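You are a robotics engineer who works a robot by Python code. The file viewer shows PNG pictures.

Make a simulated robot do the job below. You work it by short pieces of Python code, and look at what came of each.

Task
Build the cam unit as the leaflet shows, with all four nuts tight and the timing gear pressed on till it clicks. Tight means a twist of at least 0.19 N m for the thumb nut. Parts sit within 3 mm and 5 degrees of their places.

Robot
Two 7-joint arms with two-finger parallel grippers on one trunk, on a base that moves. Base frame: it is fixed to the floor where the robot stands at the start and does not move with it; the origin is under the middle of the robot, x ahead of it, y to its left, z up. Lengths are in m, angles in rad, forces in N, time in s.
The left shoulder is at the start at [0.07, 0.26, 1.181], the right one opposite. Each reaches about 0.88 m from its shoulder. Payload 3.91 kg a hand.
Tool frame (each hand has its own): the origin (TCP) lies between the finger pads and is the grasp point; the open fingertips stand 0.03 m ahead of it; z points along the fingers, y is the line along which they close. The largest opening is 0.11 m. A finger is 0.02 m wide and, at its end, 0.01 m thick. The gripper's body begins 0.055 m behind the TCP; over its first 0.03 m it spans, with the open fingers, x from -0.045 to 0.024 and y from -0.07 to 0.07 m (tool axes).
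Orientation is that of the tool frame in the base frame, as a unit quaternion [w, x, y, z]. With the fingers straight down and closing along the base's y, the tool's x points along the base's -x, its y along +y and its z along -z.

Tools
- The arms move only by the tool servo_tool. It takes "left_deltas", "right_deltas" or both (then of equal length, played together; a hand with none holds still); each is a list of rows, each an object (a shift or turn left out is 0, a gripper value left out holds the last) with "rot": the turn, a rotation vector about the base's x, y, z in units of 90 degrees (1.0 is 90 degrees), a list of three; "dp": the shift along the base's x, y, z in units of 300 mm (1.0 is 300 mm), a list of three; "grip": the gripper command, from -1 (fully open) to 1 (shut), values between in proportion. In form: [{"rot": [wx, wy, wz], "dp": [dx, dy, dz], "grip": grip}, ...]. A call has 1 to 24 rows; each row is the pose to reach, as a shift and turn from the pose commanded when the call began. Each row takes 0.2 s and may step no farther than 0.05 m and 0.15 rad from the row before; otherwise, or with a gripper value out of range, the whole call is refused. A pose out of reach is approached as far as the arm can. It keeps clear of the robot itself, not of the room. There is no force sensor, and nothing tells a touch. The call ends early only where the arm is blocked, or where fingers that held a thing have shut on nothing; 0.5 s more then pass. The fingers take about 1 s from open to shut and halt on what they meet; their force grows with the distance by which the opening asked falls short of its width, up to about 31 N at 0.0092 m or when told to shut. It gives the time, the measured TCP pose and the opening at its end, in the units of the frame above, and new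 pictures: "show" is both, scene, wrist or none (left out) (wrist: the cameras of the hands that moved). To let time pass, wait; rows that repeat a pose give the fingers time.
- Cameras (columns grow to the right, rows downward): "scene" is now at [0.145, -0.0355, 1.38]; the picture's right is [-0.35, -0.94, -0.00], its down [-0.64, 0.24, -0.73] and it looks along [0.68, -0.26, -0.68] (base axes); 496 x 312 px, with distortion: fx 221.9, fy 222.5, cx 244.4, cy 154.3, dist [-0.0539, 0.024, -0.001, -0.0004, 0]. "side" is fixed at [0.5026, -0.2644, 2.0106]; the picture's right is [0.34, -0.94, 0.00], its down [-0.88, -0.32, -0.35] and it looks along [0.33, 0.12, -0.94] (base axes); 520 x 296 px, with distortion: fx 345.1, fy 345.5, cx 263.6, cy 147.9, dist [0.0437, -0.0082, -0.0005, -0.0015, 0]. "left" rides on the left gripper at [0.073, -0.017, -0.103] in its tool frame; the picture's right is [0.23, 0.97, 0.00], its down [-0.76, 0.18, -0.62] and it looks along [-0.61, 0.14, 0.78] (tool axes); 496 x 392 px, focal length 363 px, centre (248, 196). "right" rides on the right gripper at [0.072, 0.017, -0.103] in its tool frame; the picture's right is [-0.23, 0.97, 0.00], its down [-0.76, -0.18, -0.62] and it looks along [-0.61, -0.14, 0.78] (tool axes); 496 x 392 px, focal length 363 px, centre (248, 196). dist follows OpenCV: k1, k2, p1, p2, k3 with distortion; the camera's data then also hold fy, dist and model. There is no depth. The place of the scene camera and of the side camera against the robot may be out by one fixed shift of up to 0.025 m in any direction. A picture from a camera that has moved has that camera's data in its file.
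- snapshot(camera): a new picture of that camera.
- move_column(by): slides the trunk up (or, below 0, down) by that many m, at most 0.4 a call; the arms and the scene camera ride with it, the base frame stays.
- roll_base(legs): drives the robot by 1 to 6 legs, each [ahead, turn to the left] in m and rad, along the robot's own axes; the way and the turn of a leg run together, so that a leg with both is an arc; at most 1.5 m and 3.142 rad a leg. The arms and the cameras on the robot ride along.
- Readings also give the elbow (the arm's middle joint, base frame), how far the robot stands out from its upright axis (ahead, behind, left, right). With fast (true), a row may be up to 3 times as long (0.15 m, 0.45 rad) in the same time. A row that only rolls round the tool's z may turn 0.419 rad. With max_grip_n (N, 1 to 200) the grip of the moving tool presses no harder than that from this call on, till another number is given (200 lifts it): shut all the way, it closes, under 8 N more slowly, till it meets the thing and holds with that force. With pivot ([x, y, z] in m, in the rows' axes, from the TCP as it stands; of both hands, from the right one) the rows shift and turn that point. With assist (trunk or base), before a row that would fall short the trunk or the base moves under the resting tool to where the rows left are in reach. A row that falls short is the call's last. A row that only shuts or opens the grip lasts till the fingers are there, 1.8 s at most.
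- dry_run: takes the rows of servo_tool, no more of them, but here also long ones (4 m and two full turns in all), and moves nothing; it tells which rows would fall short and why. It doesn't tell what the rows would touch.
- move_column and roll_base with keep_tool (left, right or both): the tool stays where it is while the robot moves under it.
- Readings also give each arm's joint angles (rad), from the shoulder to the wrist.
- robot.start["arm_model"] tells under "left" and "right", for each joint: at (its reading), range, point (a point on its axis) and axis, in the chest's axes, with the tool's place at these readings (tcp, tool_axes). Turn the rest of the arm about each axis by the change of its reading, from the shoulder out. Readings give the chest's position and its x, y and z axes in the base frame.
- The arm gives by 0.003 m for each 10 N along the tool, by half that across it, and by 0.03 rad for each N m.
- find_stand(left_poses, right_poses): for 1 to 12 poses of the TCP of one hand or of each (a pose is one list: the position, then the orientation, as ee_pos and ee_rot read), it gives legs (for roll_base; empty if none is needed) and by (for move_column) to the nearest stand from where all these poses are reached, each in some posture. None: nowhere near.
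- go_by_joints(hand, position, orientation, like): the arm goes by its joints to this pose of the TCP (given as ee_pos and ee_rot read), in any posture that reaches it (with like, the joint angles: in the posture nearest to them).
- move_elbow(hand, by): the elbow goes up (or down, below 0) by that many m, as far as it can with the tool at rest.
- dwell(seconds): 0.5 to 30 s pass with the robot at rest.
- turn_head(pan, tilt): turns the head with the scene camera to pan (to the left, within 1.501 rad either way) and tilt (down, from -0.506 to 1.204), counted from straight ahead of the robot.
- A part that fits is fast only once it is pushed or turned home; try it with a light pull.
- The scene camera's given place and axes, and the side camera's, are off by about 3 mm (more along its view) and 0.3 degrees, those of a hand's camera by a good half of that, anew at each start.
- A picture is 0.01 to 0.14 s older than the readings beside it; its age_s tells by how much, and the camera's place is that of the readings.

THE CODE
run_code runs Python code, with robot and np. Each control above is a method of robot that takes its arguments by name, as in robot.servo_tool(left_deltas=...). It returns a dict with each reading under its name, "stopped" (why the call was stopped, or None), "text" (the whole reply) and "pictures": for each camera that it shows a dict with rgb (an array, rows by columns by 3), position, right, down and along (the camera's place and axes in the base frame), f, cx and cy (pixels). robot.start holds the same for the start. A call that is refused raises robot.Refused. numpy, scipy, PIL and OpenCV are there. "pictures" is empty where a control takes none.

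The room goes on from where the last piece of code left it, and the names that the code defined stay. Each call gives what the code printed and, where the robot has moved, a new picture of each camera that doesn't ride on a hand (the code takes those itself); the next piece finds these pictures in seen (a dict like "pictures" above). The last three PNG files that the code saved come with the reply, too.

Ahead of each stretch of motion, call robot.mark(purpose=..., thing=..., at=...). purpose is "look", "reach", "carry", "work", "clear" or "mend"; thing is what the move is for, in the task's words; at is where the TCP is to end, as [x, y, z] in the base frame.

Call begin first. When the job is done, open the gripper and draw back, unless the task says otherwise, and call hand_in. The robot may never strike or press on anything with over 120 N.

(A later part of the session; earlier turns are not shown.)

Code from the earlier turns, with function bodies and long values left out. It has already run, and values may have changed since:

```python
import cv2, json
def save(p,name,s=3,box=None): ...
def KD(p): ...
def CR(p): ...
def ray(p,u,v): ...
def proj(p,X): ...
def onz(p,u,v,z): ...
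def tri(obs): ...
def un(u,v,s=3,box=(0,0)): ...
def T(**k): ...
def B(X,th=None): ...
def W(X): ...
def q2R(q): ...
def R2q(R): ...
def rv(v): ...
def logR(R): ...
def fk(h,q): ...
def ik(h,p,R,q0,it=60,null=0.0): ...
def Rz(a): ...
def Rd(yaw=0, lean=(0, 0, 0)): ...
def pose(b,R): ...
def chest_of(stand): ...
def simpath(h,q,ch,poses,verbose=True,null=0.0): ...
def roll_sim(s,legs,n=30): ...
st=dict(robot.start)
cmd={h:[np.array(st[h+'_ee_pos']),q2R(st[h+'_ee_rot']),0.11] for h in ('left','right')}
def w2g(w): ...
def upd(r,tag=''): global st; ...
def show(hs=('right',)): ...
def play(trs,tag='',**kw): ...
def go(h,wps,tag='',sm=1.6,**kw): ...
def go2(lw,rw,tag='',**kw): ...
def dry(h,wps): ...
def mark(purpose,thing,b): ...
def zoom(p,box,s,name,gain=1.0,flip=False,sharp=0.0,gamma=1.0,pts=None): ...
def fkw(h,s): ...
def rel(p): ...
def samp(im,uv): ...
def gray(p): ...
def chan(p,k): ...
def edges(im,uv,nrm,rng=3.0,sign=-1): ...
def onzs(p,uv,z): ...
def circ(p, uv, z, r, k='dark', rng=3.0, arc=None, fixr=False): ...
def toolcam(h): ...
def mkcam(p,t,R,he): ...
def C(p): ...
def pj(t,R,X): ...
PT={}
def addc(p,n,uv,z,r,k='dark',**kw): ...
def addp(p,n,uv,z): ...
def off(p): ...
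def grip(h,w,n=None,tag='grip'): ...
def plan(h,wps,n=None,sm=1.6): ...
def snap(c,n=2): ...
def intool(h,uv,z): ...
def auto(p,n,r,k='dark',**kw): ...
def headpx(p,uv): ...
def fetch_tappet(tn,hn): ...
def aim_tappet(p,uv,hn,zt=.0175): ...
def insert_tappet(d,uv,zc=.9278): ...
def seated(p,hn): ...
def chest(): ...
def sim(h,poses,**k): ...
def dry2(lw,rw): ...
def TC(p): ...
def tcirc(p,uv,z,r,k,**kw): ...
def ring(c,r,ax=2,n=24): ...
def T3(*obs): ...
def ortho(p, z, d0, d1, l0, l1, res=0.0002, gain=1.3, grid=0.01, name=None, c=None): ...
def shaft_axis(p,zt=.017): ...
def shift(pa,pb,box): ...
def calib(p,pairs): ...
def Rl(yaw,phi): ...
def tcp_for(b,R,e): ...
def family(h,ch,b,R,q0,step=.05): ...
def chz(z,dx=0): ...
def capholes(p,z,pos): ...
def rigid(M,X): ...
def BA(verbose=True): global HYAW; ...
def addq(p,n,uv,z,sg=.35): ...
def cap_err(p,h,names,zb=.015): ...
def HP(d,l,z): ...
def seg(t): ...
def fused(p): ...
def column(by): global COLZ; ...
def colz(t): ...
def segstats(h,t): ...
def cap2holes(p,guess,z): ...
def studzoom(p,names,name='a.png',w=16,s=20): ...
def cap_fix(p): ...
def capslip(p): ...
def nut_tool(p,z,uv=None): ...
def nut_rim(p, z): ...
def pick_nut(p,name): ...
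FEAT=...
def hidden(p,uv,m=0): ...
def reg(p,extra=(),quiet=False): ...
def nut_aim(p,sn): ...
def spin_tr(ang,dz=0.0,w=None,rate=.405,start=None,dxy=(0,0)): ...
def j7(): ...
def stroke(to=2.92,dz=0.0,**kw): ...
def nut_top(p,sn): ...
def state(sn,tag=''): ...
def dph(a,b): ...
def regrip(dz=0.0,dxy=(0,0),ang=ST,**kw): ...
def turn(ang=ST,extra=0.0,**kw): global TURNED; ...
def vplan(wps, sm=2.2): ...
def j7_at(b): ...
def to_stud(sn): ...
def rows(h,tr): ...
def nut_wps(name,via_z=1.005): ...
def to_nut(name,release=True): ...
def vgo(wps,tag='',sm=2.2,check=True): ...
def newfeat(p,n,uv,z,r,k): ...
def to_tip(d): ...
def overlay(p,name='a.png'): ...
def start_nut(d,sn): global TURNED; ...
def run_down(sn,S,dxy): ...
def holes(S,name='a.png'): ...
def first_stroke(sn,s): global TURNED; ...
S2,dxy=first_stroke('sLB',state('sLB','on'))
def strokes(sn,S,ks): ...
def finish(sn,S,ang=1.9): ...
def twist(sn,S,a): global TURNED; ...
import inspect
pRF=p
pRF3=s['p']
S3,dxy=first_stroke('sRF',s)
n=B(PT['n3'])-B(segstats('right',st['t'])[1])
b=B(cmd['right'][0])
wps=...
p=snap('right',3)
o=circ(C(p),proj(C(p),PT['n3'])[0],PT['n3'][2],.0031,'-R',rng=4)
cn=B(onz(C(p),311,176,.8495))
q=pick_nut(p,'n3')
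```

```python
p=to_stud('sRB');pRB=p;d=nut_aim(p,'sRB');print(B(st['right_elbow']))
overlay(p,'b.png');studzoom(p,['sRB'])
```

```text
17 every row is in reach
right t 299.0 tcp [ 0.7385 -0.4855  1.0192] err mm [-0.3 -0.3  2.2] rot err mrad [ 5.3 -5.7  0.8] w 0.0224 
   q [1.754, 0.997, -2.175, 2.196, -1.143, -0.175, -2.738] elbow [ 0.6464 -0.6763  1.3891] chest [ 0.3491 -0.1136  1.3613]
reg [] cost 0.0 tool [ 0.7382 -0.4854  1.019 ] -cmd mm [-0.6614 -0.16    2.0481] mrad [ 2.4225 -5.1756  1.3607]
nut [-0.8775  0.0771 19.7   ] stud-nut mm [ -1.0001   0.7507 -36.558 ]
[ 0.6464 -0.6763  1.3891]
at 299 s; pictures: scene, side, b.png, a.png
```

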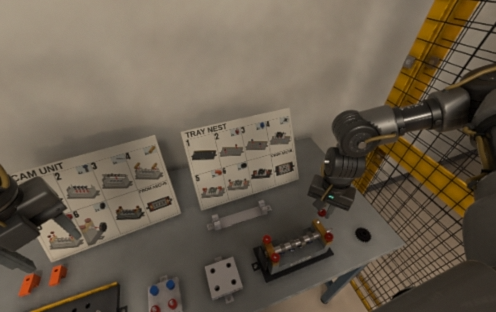

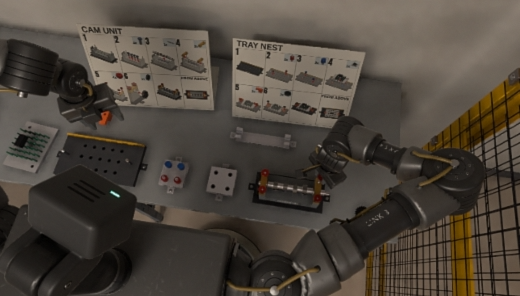

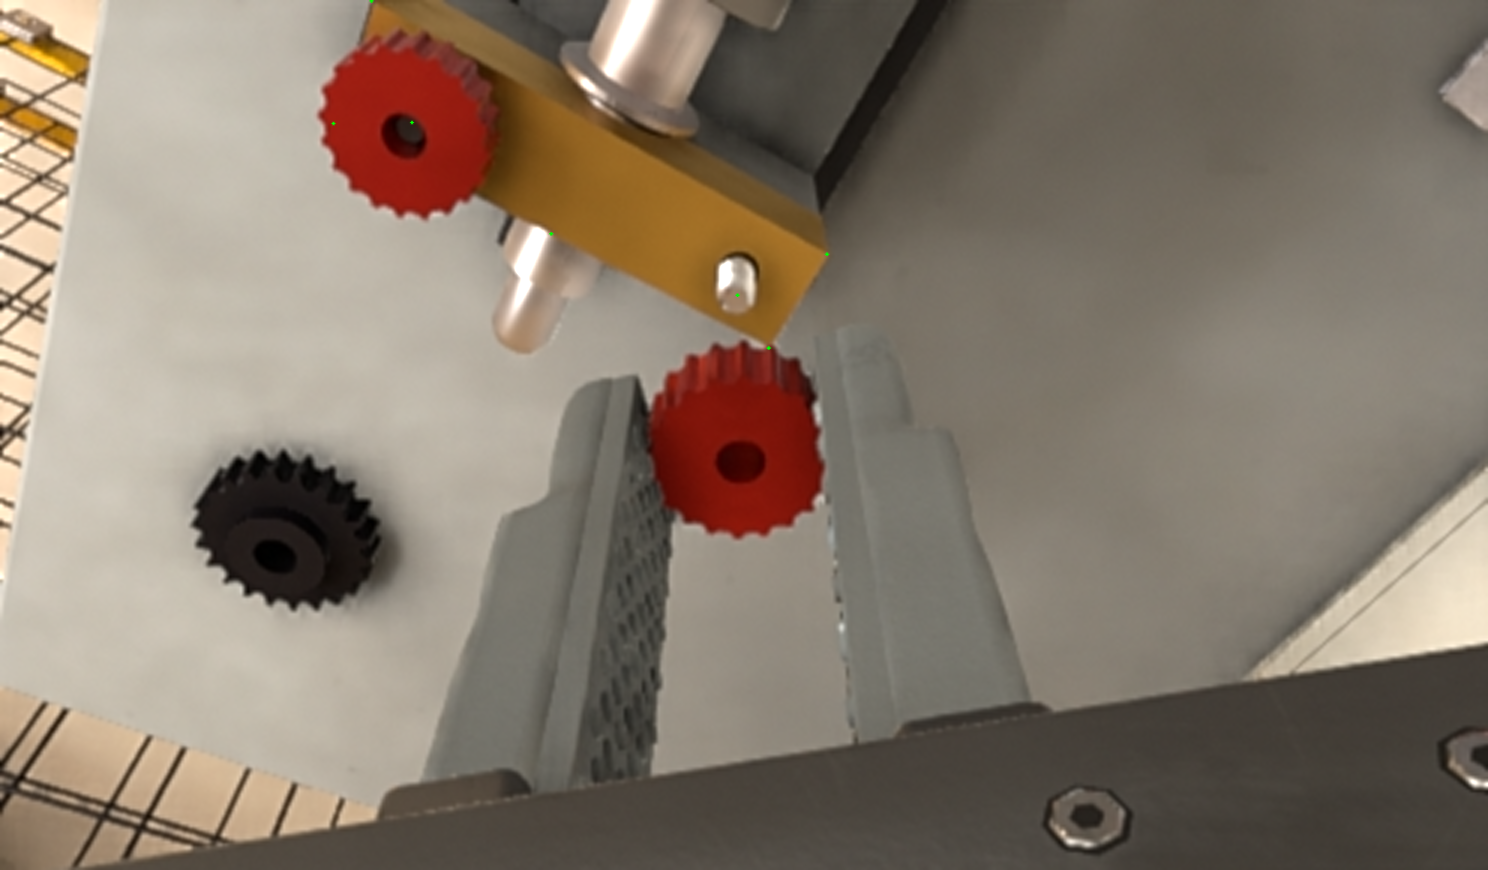

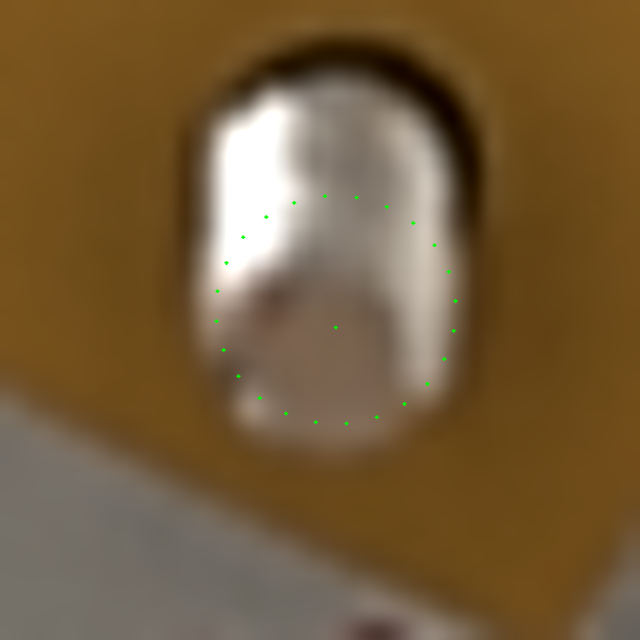

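```python
uB=proj(C(p),PT['sRB'])[0]+[-.45,1.2]
reg(p,[(PT['sRB'],uB,'sRB')]*3);d=nut_aim(p,'sRB')
X=PT['sRF'].copy();X[2]=.9537
o=circ(C(p),proj(C(p),X)[0],.9537,.0031,'-R',rng=4);print(o[1:]);PT['xRF']=W(o[1]);FEAT['xRF']=(float(o[2]),'-R')
p=to_tip(d);pRB2=p;d=nut_aim(p,'sRB');overlay(p,'c.png');studzoom(p,['sRB'],w=26,s=12)
```

```text
reg ['sRB', 'sRB', 'sRB'] cost 1.0 tool [ 0.7381 -0.4849  1.0188] -cmd mm [-0.7162  0.3898  1.8251] mrad [ 2.5518 -5.1631  1.3598]
nut [-0.8775  0.0771 19.7   ] stud-nut mm [ -0.9449   0.1965 -36.3349]
(array([ 0.682 , -0.4848,  0.9537]), np.float64(0.00318), 2e-05)
right t 300.3 tcp [ 0.7369 -0.4844  0.9867] err mm [-0.9  0.7  2. ] rot err mrad [ 3.5 -4.7 -1.8] w 0.0224 
   q [1.662, 0.981, -2.18, 2.142, -1.082, -0.236, -2.78] elbow [ 0.6543 -0.6723  1.365 ] chest [ 0.3491 -0.1136  1.3613]
reg ['xRF'] cost 0.3 tool [ 0.7376 -0.485   0.9867] -cmd mm [-0.2699  0.1036  1.9901] mrad [ 2.6714 -5.8855 -1.8697]
nut [-0.8656  0.045  19.7   ] stud-nut mm [-0.4366  0.2968 -4.1654]
at 300 s; pictures: scene, side, c.png, a.png
```

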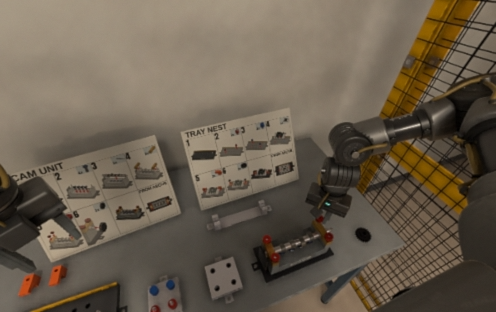

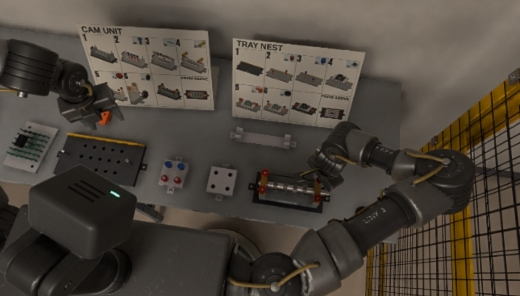

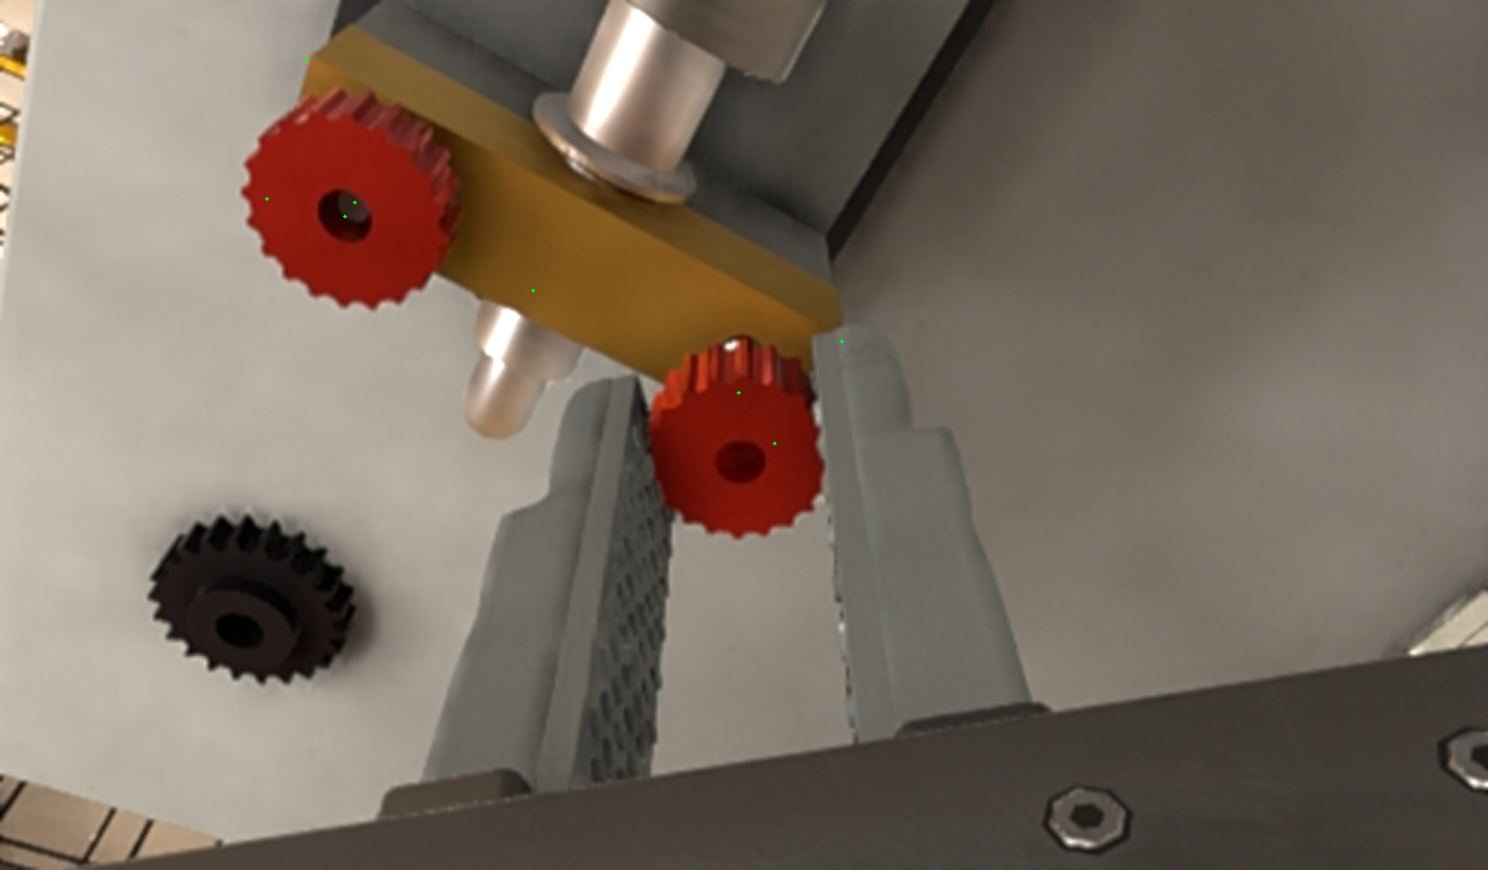

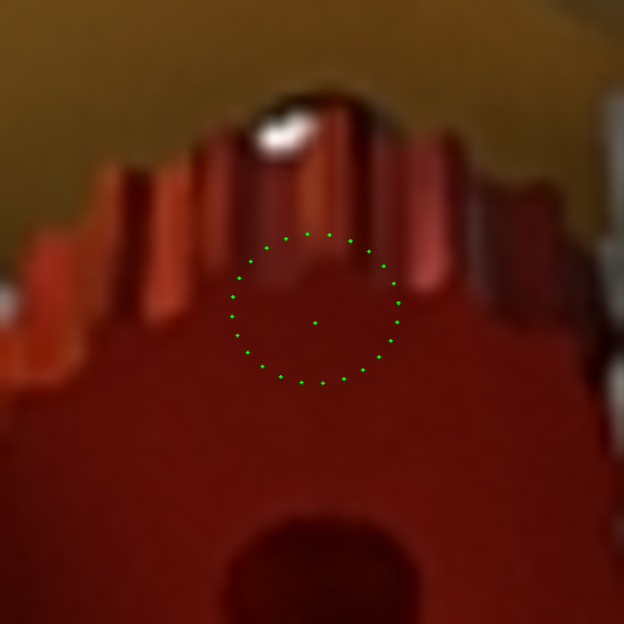

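```python
b=B(cmd['right'][0])+d
go('right',[((b[0],b[1],b[2]+.002),None,None,.003),((b[0],b[1],b[2]-.0075),None,None,.0035)],'!on stud',sm=1)
s=state('sRB','on');dep=(PT['sRB'][2]-(s['z']-.0335));print('depth',dep*1e3)
assert .0035<dep<.0078 and abs(s['e'][:2]).max()<.002
S4,dxy=first_stroke('sRB',s);print(B(st['right_elbow']),dxy)
assert abs(S4[-1]['e'][:2]).max()<.002 and B(st['right_elbow'])[1]>-.745
regrip(dz=S4[-1]['off'][2]-.0015,dxy=dxy,ang=j7()+2.92);S4.append(state('sRB','regrip'))
assert .021<S4[-1]['w']<.026 and abs(S4[-1]['e'][:2]).max()<.0028
turn(2.90-j7());S4.append(state('sRB','after 2'));print(B(st['right_elbow']))
holes(S4)
```

```text
right t 301.5 tcp [ 0.7371 -0.485   0.9767] err mm [-0.3 -0.2  3.7] rot err mrad [ 2.5 -6.4 -1.8] w 0.0224 
   q [1.634, 0.977, -2.182, 2.124, -1.065, -0.253, -2.793] elbow [ 0.6562 -0.6727  1.359 ] chest [ 0.3487 -0.1132  1.3614]
on       t 301.5 j7 -2.793 w 0.0224 tcp z 0.9772 off [-0.3  0.1  4.2] yaw err -2.4 nut [-0.85  0.04] top 0.9575 phase -2.9
depth 5.27238694965515
after 1  t 305.0 j7 2.878 w 0.0224 tcp z 0.9768 off [-0.4  0.5  2.8] yaw err 1.3 nut [-0.88  0.09] top 0.9567 phase -3.5
[ 0.6421 -0.6822  1.3301] [ 0.0008 -0.0002]
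regrip   t 309.5 j7 -2.911 w 0.0239 tcp z 0.9770 off [-0.5  0.1  1.6] yaw err 4.0 nut [0.07 0.17] top 0.9567 phase 5.1
after 2  t 312.9 j7 2.894 w 0.0239 tcp z 0.9767 off [-0.6  0.5  2.3] yaw err -0.5 nut [0.07 0.17] top 0.9559 phase 4.9
[ 0.6388 -0.6791  1.3288]
at 313 s; pictures: scene, side, a.png
```

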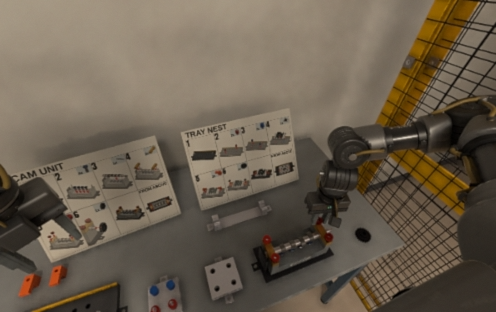

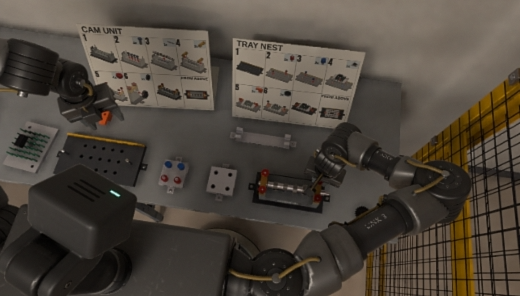

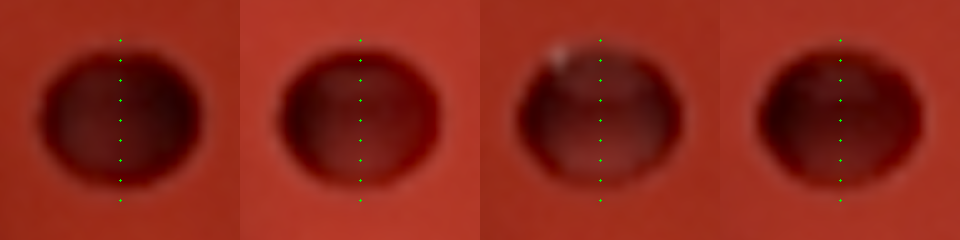

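```python
strokes('sRB',S4,(3,4));holes(S4+[S3[7],S3[-1]])
```

```text
regrip   t 317.7 j7 -2.911 w 0.0232 tcp z 0.9758 off [-0.5  0.2  1.4] yaw err 3.2 nut [-0.07  0.09] top 0.9559 phase -3.6
after 3  t 321.2 j7 2.894 w 0.0225 tcp z 0.9752 off [-0.6  0.4  1.7] yaw err 3.0 nut [-0.09  0.13] top 0.9548 phase -2.5
   turns 2.76 elbow [ 0.6401 -0.6785  1.3274]
regrip   t 326.0 j7 -2.906 w 0.0234 tcp z 0.9749 off [-0.2 -0.   1.4] yaw err 2.6 nut [0.24 0.09] top 0.9549 phase 7.0
after 4  t 329.4 j7 2.897 w 0.0234 tcp z 0.9743 off [-0.4  0.3  1.7] yaw err 0.9 nut [0.14 0.1 ] top 0.9540 phase 6.4
   turns 3.68 elbow [ 0.6417 -0.6823  1.3298]
at 329 s; pictures: scene, side
```

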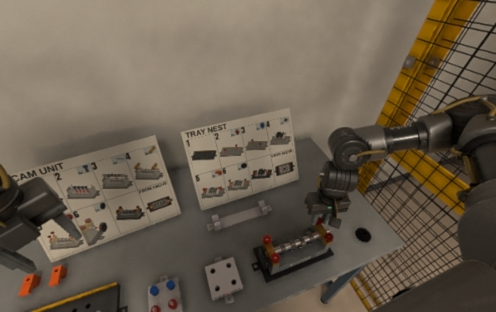

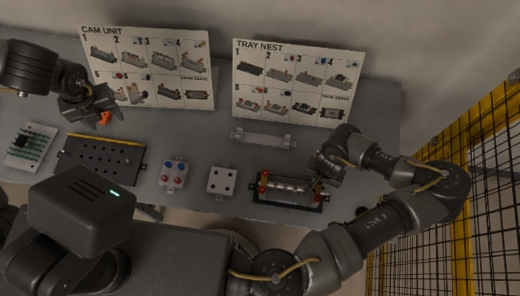

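```python
holes([S4[-1],S2[7],S3[7],S3[-1],S2[-1]])
```

```text
at 329 s; pictures: a.png
```

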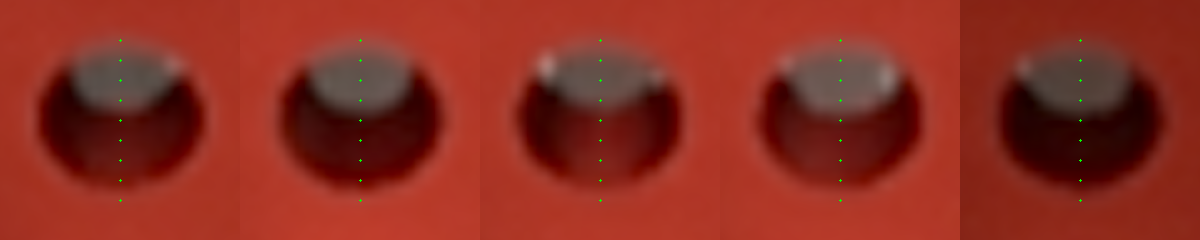

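```python
regrip(ang=4.9);S4.append(state('sRB','regrip'));assert .021<S4[-1]['w']<.026 and abs(S4[-1]['e'][:2]).max()<.003
turn(3.6,extra=.0001,rate=.35);S4.append(state('sRB','tighten'))
twist('sRB',S4,.13)
holes(S4[-4:]+[S3[-1]])
```

```text
regrip   t 333.6 j7 -1.991 w 0.0241 tcp z 0.9737 off [-0.5  0.3  1.1] yaw err 1.7 nut [-0.2   0.11] top 0.9542 phase -0.3
tighten  t 336.4 j7 1.592 w 0.0236 tcp z 0.9735 off [-0.6 -0.4  1.4] yaw err 6.3 nut [-0.52  0.13] top 0.9534 phase 1.4
twist    t 337.1 j7 1.726 w 0.023 tcp z 0.9736 off [-0.6 -0.3  1.5] yaw err 1.6 nut [-0.46  0.12] top 0.9536 phase -6.3
knurl moved -7.6 of -7.4 turns 4.28
at 337 s; pictures: scene, side, a.png
```

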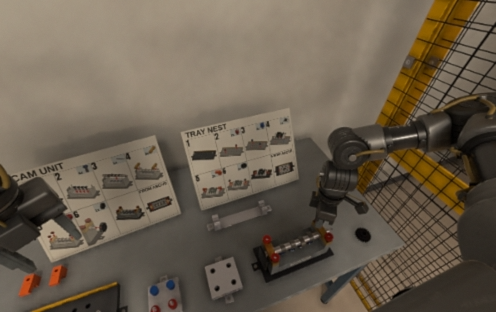

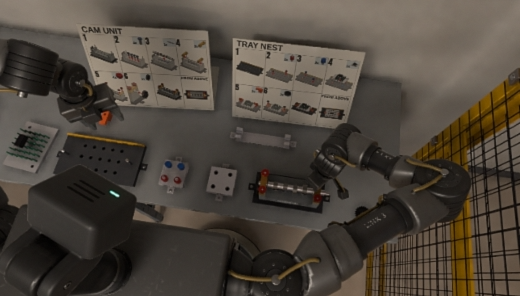

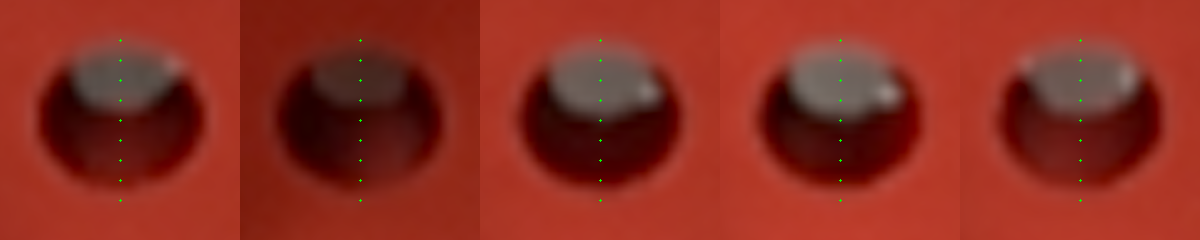

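```python
twist('sRB',S4,.26);print((dph(S4[-2],S4[-1])+14.9+9)%18-9)
```

```text
twist    t 338.1 j7 1.974 w 0.023 tcp z 0.9736 off [-0.4  0.2  1.5] yaw err 13.3 nut [-0.19  0.07] top 0.9539 phase -2.8
knurl moved 3.5 of -14.9 turns 4.32
0.3753540695085569
at 338 s; pictures: scene, side
```

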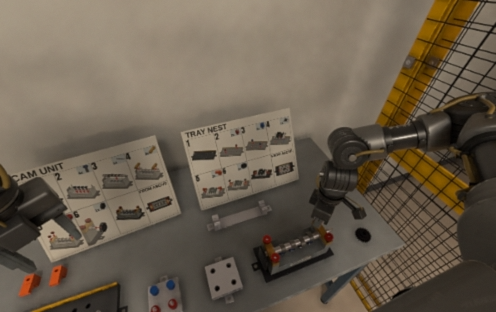

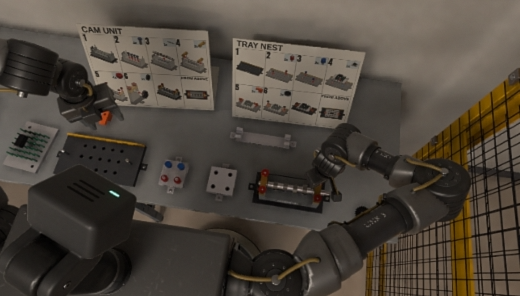

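```python
ims=[]
for p_ in (pRB,pRB2,pRF3,S4[0]['p']):
    u,v=proj(C(p_),W((.674,-.650,.858)))[0].round().astype(int);u=max(u,45)
    ims.append(zoom(p_,(u-45,v-45,u+45,v+45),8,None,3.5,sharp=.5))
save(np.vstack([np.hstack(ims[:2]),np.hstack(ims[2:])]),'a.png',1)
save(np.vstack([np.hstack([s_['p']['rgb'] for s_ in (S4[1],S4[8],S4[9])]),np.hstack([s_['p']['rgb'] for s_ in (S3[1],S3[8],S3[9])])]),'b.png',1)
```

```text
at 338 s; pictures: a.png, b.png
```

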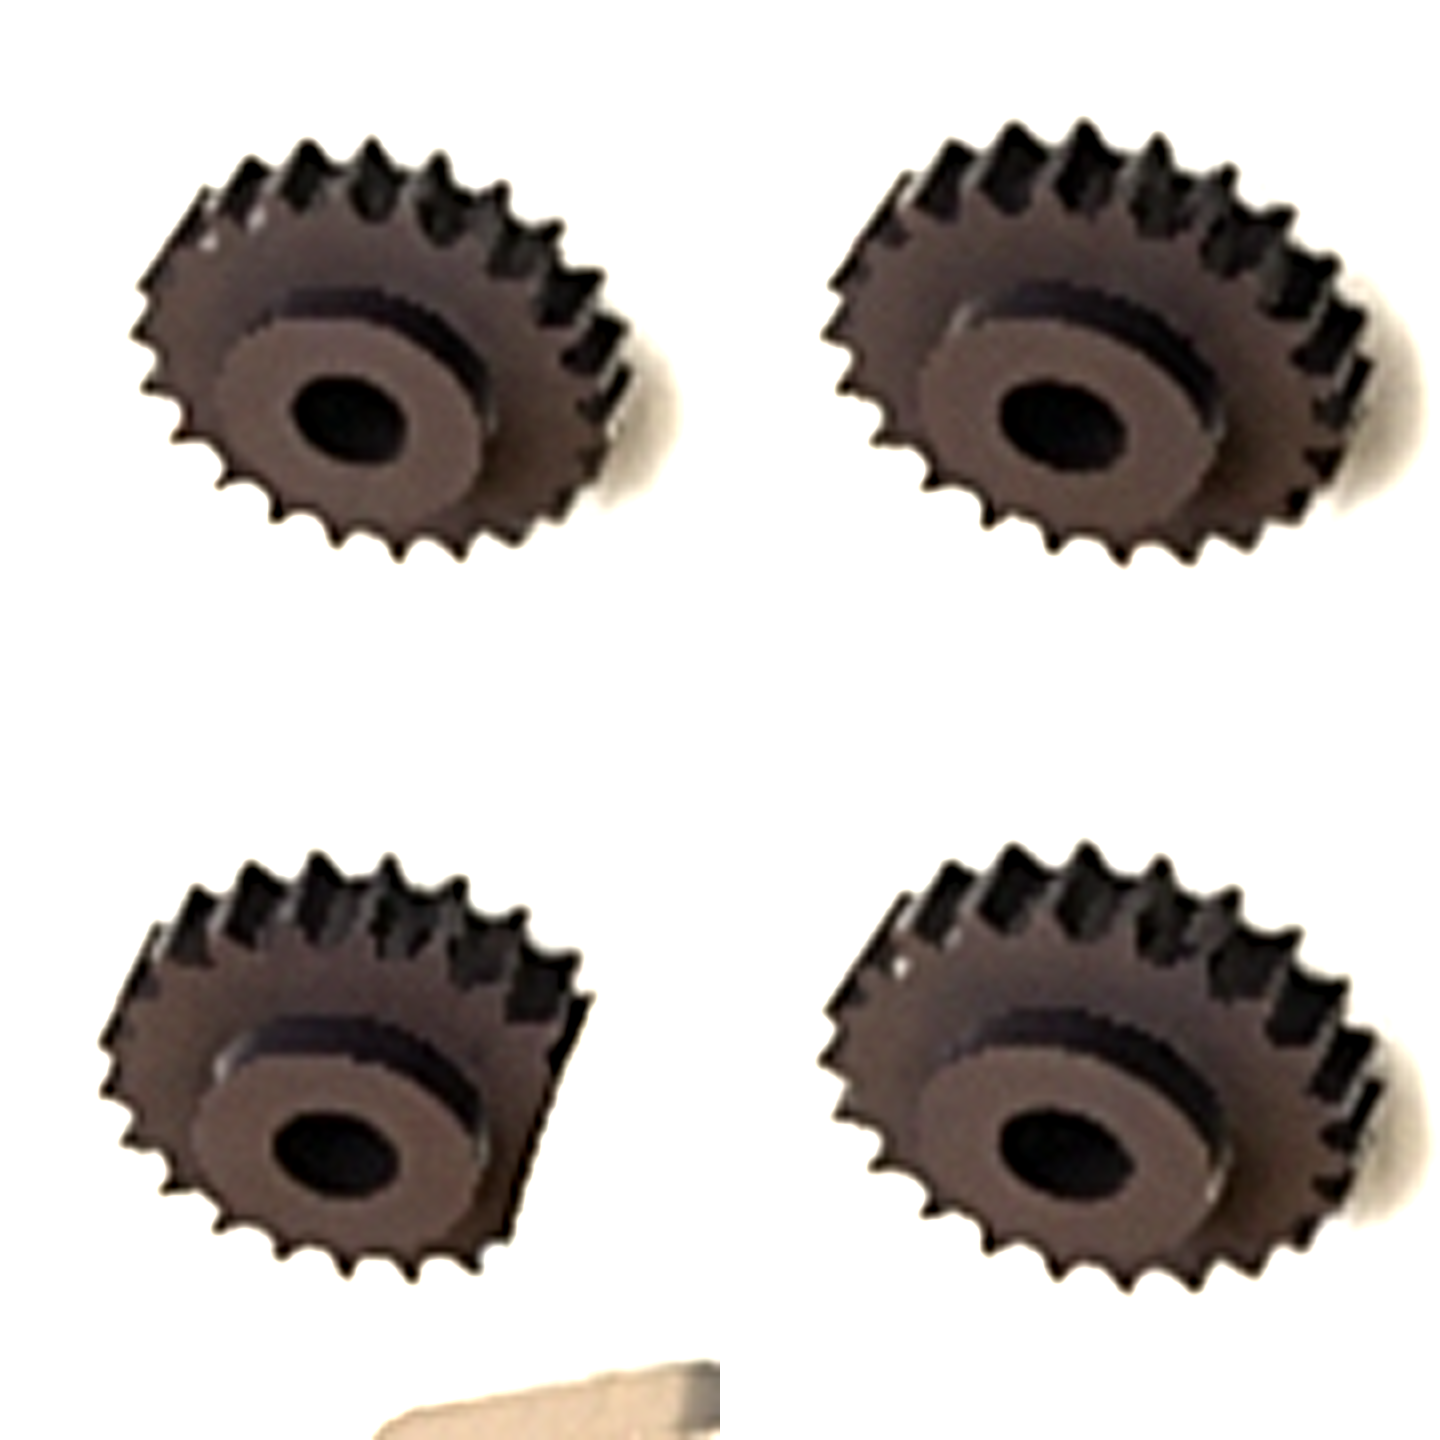

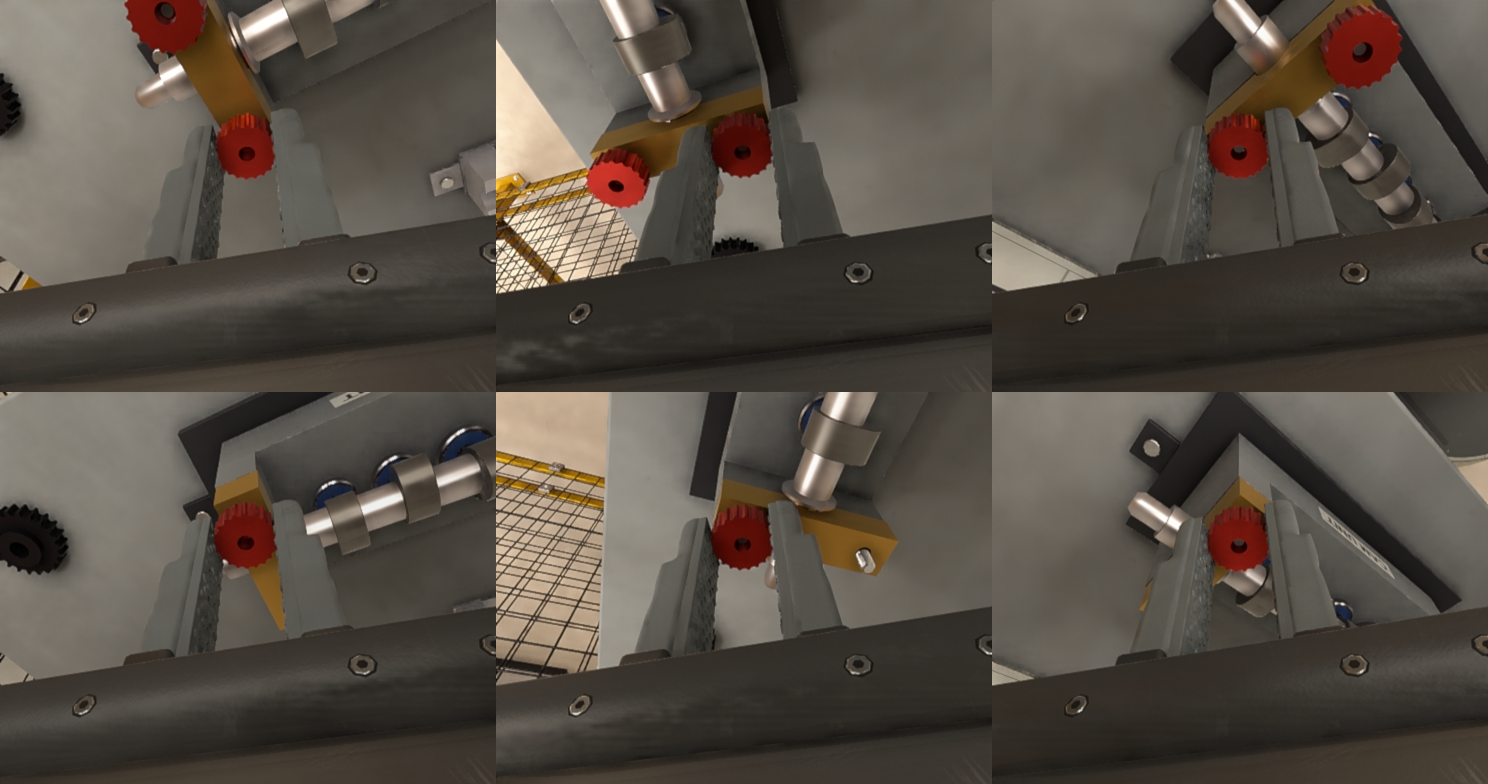

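```python
obs=[]
for p_ in (pRF,pRB,pRB2,pRF3,S4[0]['p'],S3[1]['p']):
    uv=proj(C(p_),W((.674,-.650,.858)))[0]+[-2,8]
    im=cv2.GaussianBlur(p_['f32'].mean(2).astype(np.float32),(0,0),2.5);u,v=uv.round().astype(int);u=max(u,9)
    w_=im[v-7:v+8,u-8:u+9];j,i=np.unravel_index(w_.argmin(),w_.shape)
    o=circ(C(p_),(u-8+i,v-7+j),.866,.006,'dark',rng=3);print(o);obs.append((p_,o[0]))
print(T3(*obs))
def cyl(c,r,l,n=24): 
    a=np.linspace(0,2*np.pi,n,endpoint=False);return np.array([HP(c[0]+r*np.cos(t),l,c[1]+r*np.sin(t)) for t in a])
def nosepts(c=(0,.920),l1=-.110,l2=-.130,r=.006): return np.vstack([cyl(c,.009,l1),cyl(c,r,l2),HP(c[0],l2,c[1])])
def nosezoom(ps,P,name='a.png',w=48,s=5):
    ims=[]
    for p_ in ps:
        u,v=proj(C(p_),HP(0,-.118,.92))[0].round().astype(int);u=min(max(u,w),496-w);v=max(v,w)
        ims.append(zoom(p_,(u-w,v-w,u+w,v+w),s,None,1.2,sharp=.5,pts=proj(C(p_),P) if P is not None else None))
    while len(ims)%3: ims.append(ims[0]*0)
    save(np.vstack([np.hstack(ims[i:i+3]) for i in range(0,len(ims),3)]),name,1)
NP=[pRB,pRB2,S4[1]['p'],S4[9]['p'],S4[-1]['p'],S3[9]['p']]
nosezoom(NP,nosepts());nosezoom(NP,None,'b.png')
```

```text
(array([132.7488, 201.1067]), array([ 0.6751, -0.6513,  0.866 ]), np.float64(0.00619), 8e-05)
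(array([ 91.3108, 185.115 ]), array([ 0.6751, -0.6513,  0.866 ]), np.float64(0.00612), 8e-05)
(array([ 79.354 , 209.8835]), array([ 0.6753, -0.6515,  0.866 ]), np.float64(0.00618), 7e-05)
(array([120.545 , 230.9702]), array([ 0.6747, -0.6528,  0.866 ]), np.float64(0.00621), 6e-05)
(array([ 75.5956, 217.9843]), array([ 0.6752, -0.6517,  0.866 ]), np.float64(0.00618), 5e-05)
(array([ 18.744 , 157.6973]), array([ 0.6753, -0.6523,  0.866 ]), np.float64(0.00627), 6e-05)
(array([ 0.6751, -0.6517,  0.8661]), array([0.37, 0.35, 0.3 , 0.84, 0.14, 0.38]))
at 338 s; pictures: a.png, b.png
```

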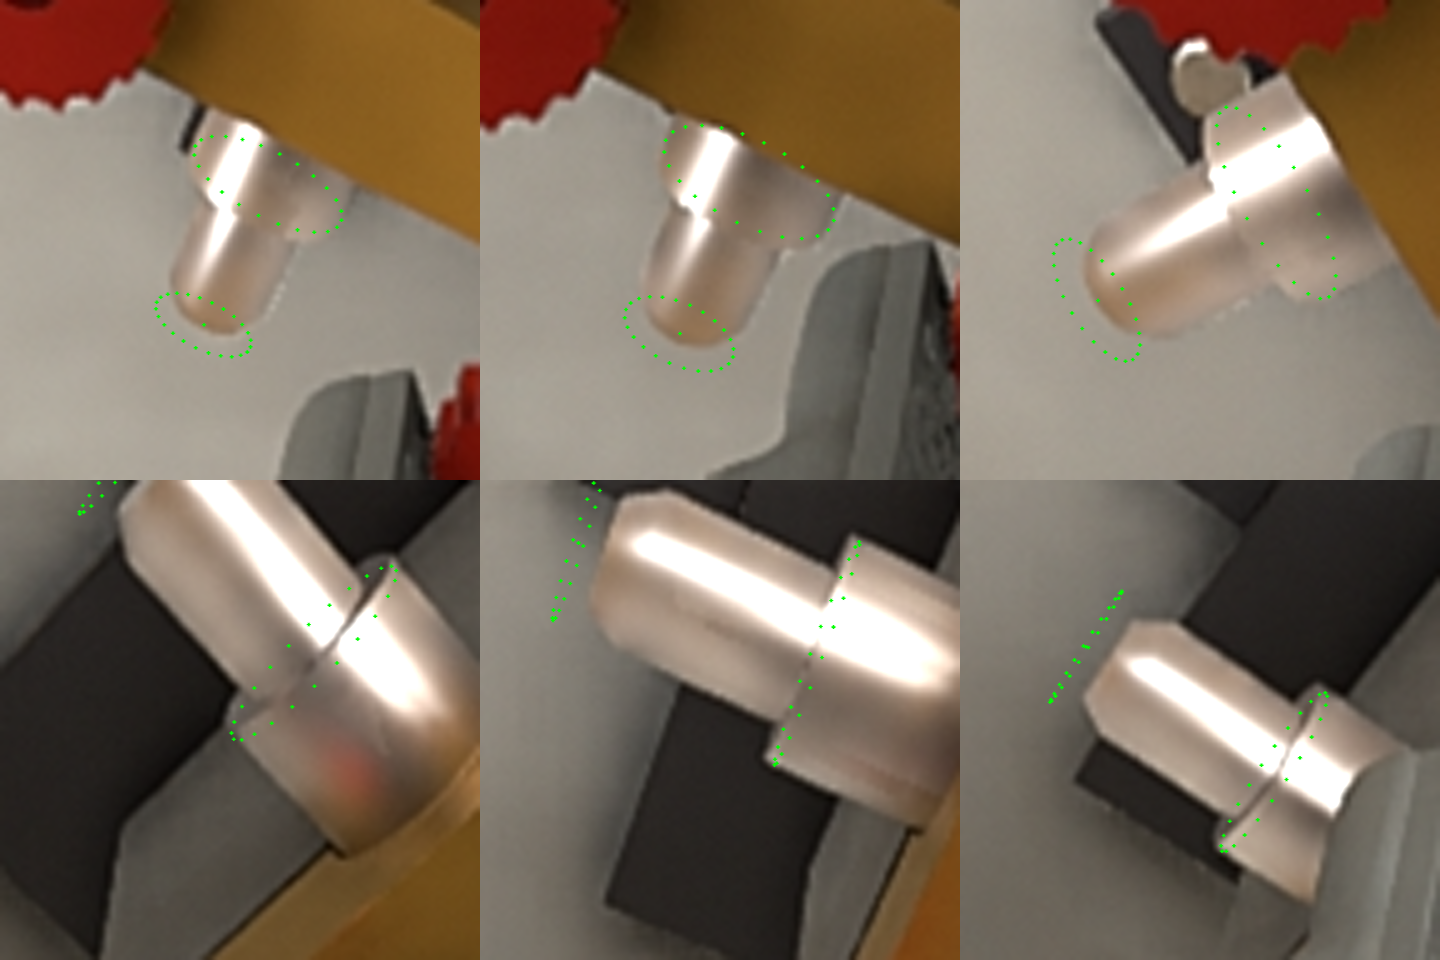

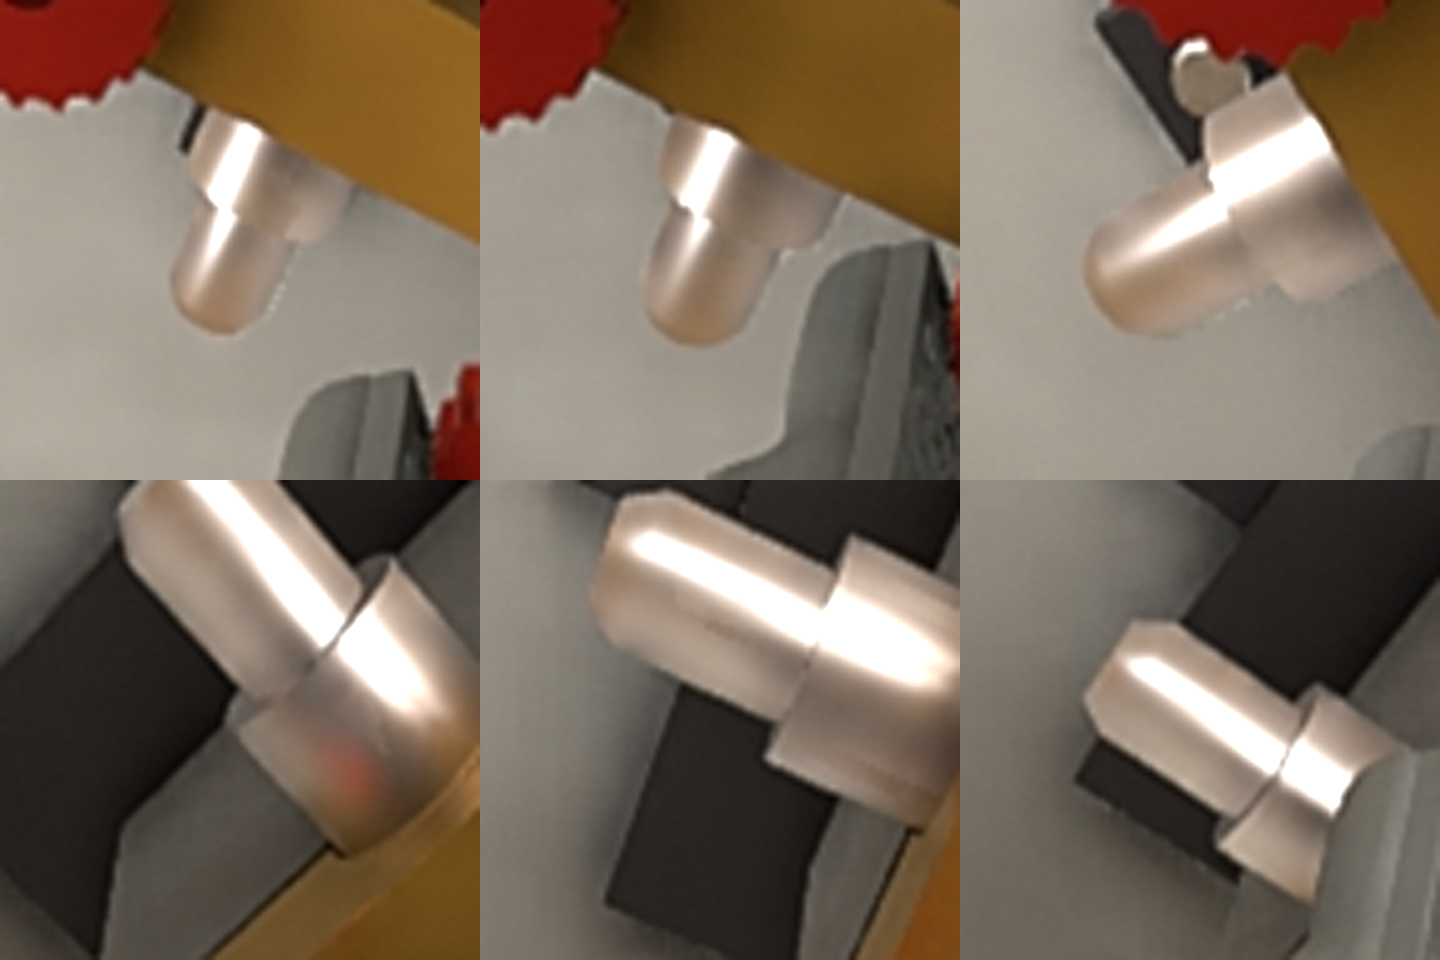

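```python
def nosepts(c=(0,.9205),l1=-.1105,l2=-.1272): return np.vstack([cyl(c,.009,l1),cyl(c,.006,l2+.002),cyl(c,.0042,l2,12)])
nosezoom(NP,nosepts())
G=W((.6751,-.6516,.866));PT['gear']=G
def gearpts(G): return np.vstack([ring(G,.006),ring(G,.0145),ring(G-[0,0,.006],.0145),ring(G-[0,0,.006],.026,n=48),ring(G-[0,0,.016],.026,n=48)])
ims=[]
for p_ in (pRB2,S4[0]['p']):
    u,v=proj(C(p_),G)[0].round().astype(int)
    ims.append(zoom(p_,(u-40,v-48,u+48,v+30),8,None,2.5,sharp=.5,gamma=.8,pts=proj(C(p_),gearpts(G))))
save(np.hstack(ims),'b.png',1)
Rc=cmd['right'][1];xb=B(Rc[:,0]);yaw0=np.arctan2(xb[1],xb[0]);print(np.degrees(yaw0),B(Rd(270)[:,0]),B(Rl(89.6,90).T))
q=np.array(st['right_joint angles']);q[6]-=(np.radians(90)-yaw0)%(2*np.pi);print(q)
poses=[('up',(.738,-.485,1.0),Rl(89.6,0)),('over',(.675,-.652,.95),Rl(89.6,0)),('pick',(.675,-.652,.882),Rl(89.6,0)),('lift',(.677,-.648,.92),Rl(89.6,3)),('r30',(.69,-.615,.96),Rl(89.6,30)),('r60',(.70,-.59,.95),Rl(89.6,60)),('pre',(.7096,-.572,.9205),Rl(89.6,90)),('on',(.7096,-.535,.9205),Rl(89.6,90))]
cp,cR=chest()
for ps in poses:
    q=simpath('right',q,chest(),[ps]);f=fk('right',q);print('      j6',B(f[2][5]@cR.T+cp),'axes5,6',B(f[3][4]@cR.T),B(f[3][5]@cR.T))
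```

```text
-143.47074282202263 [0. 1. 0.] [[ 0.     0.     1.   ]
 [ 1.    -0.007 -0.   ]
 [ 0.007  1.    -0.   ]]
[ 1.497   1.012  -1.986   2.11   -1.171  -0.272  -2.1008]
up       err 0.0000 q [ 1.56  1.03 -1.97  2.15 -1.23 -0.22 -2.04] elbow [ 0.642 -0.681  1.349] j5 [ 0.753 -0.493  1.266] lmin -0.681
      j6 [ 0.738 -0.485  1.19 ] axes5,6 [ 0.8664 -0.4473 -0.2221] [ 0.4588  0.8886 -0.    ]
over     err 0.0000 q [ 1.47  1.43 -2.05  1.92 -1.02 -0.2  -2.7 ] elbow [ 0.499 -0.744  1.341] j5 [ 0.681 -0.666  1.216] lmin -0.744
      j6 [ 0.675 -0.652  1.14 ] axes5,6 [ 0.4151 -0.8878 -0.1988] [ 0.9059  0.4235 -0.    ]
pick     err 0.0000 q [ 1.3   1.32 -2.12  1.77 -0.78 -0.21 -2.75] elbow [ 0.532 -0.733  1.316] j5 [ 0.681 -0.667  1.148] lmin -0.742
      j6 [ 0.675 -0.652  1.072] axes5,6 [ 0.3712 -0.9044 -0.2105] [ 0.9251  0.3798 -0.    ]
lift     err 0.0000 q [ 1.39  1.39 -2.08  1.84 -0.89 -0.15 -2.75] elbow [ 0.511 -0.741  1.332] j5 [ 0.681 -0.673  1.186] lmin -0.741
      j6 [ 0.6769 -0.658   1.1098] axes5,6 [ 0.3749 -0.9058 -0.1977] [0.9254 0.3786 0.0202]
r30      err 0.0000 q [ 1.41  1.45 -2.04  1.7  -0.82  0.41 -2.88] elbow [ 0.493 -0.745  1.338] j5 [ 0.681 -0.719  1.201] lmin -0.745
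      j6 [ 0.6893 -0.71    1.1246] axes5,6 [ 0.23   -0.9687 -0.0938] [0.9675 0.2172 0.1293]
r60      err 0.0000 q [ 1.14  1.31 -2.04  1.37 -0.45  1.08 -2.87] elbow [ 0.53  -0.731  1.298] j5 [ 0.681 -0.753  1.12 ] lmin -0.755
      j6 [ 0.6989 -0.7546  1.045 ] axes5,6 [ 0.1182 -0.9918  0.0484] [0.9649 0.1262 0.2302]
pre      err 0.0000 q [ 0.62  1.   -1.62  0.82 -0.19  1.75 -2.75] elbow [ 0.554 -0.675  1.175] j5 [ 0.679 -0.748  0.991] lmin -0.765
      j6 [ 0.7083 -0.762   0.9205] axes5,6 [-0.0771 -0.9828  0.1678] [ 0.9224 -0.0064  0.3863]
on       err 0.0000 q [ 0.61  1.03 -1.57  0.99 -0.23  1.61 -2.76] elbow [ 0.547 -0.682  1.181] j5 [ 0.679 -0.722  0.992] lmin -0.743
      j6 [ 0.7083 -0.725   0.9205] axes5,6 [-0.0207 -0.9992  0.0341] [ 0.9276 -0.0065  0.3735]
at 338 s; pictures: a.png, b.png
```

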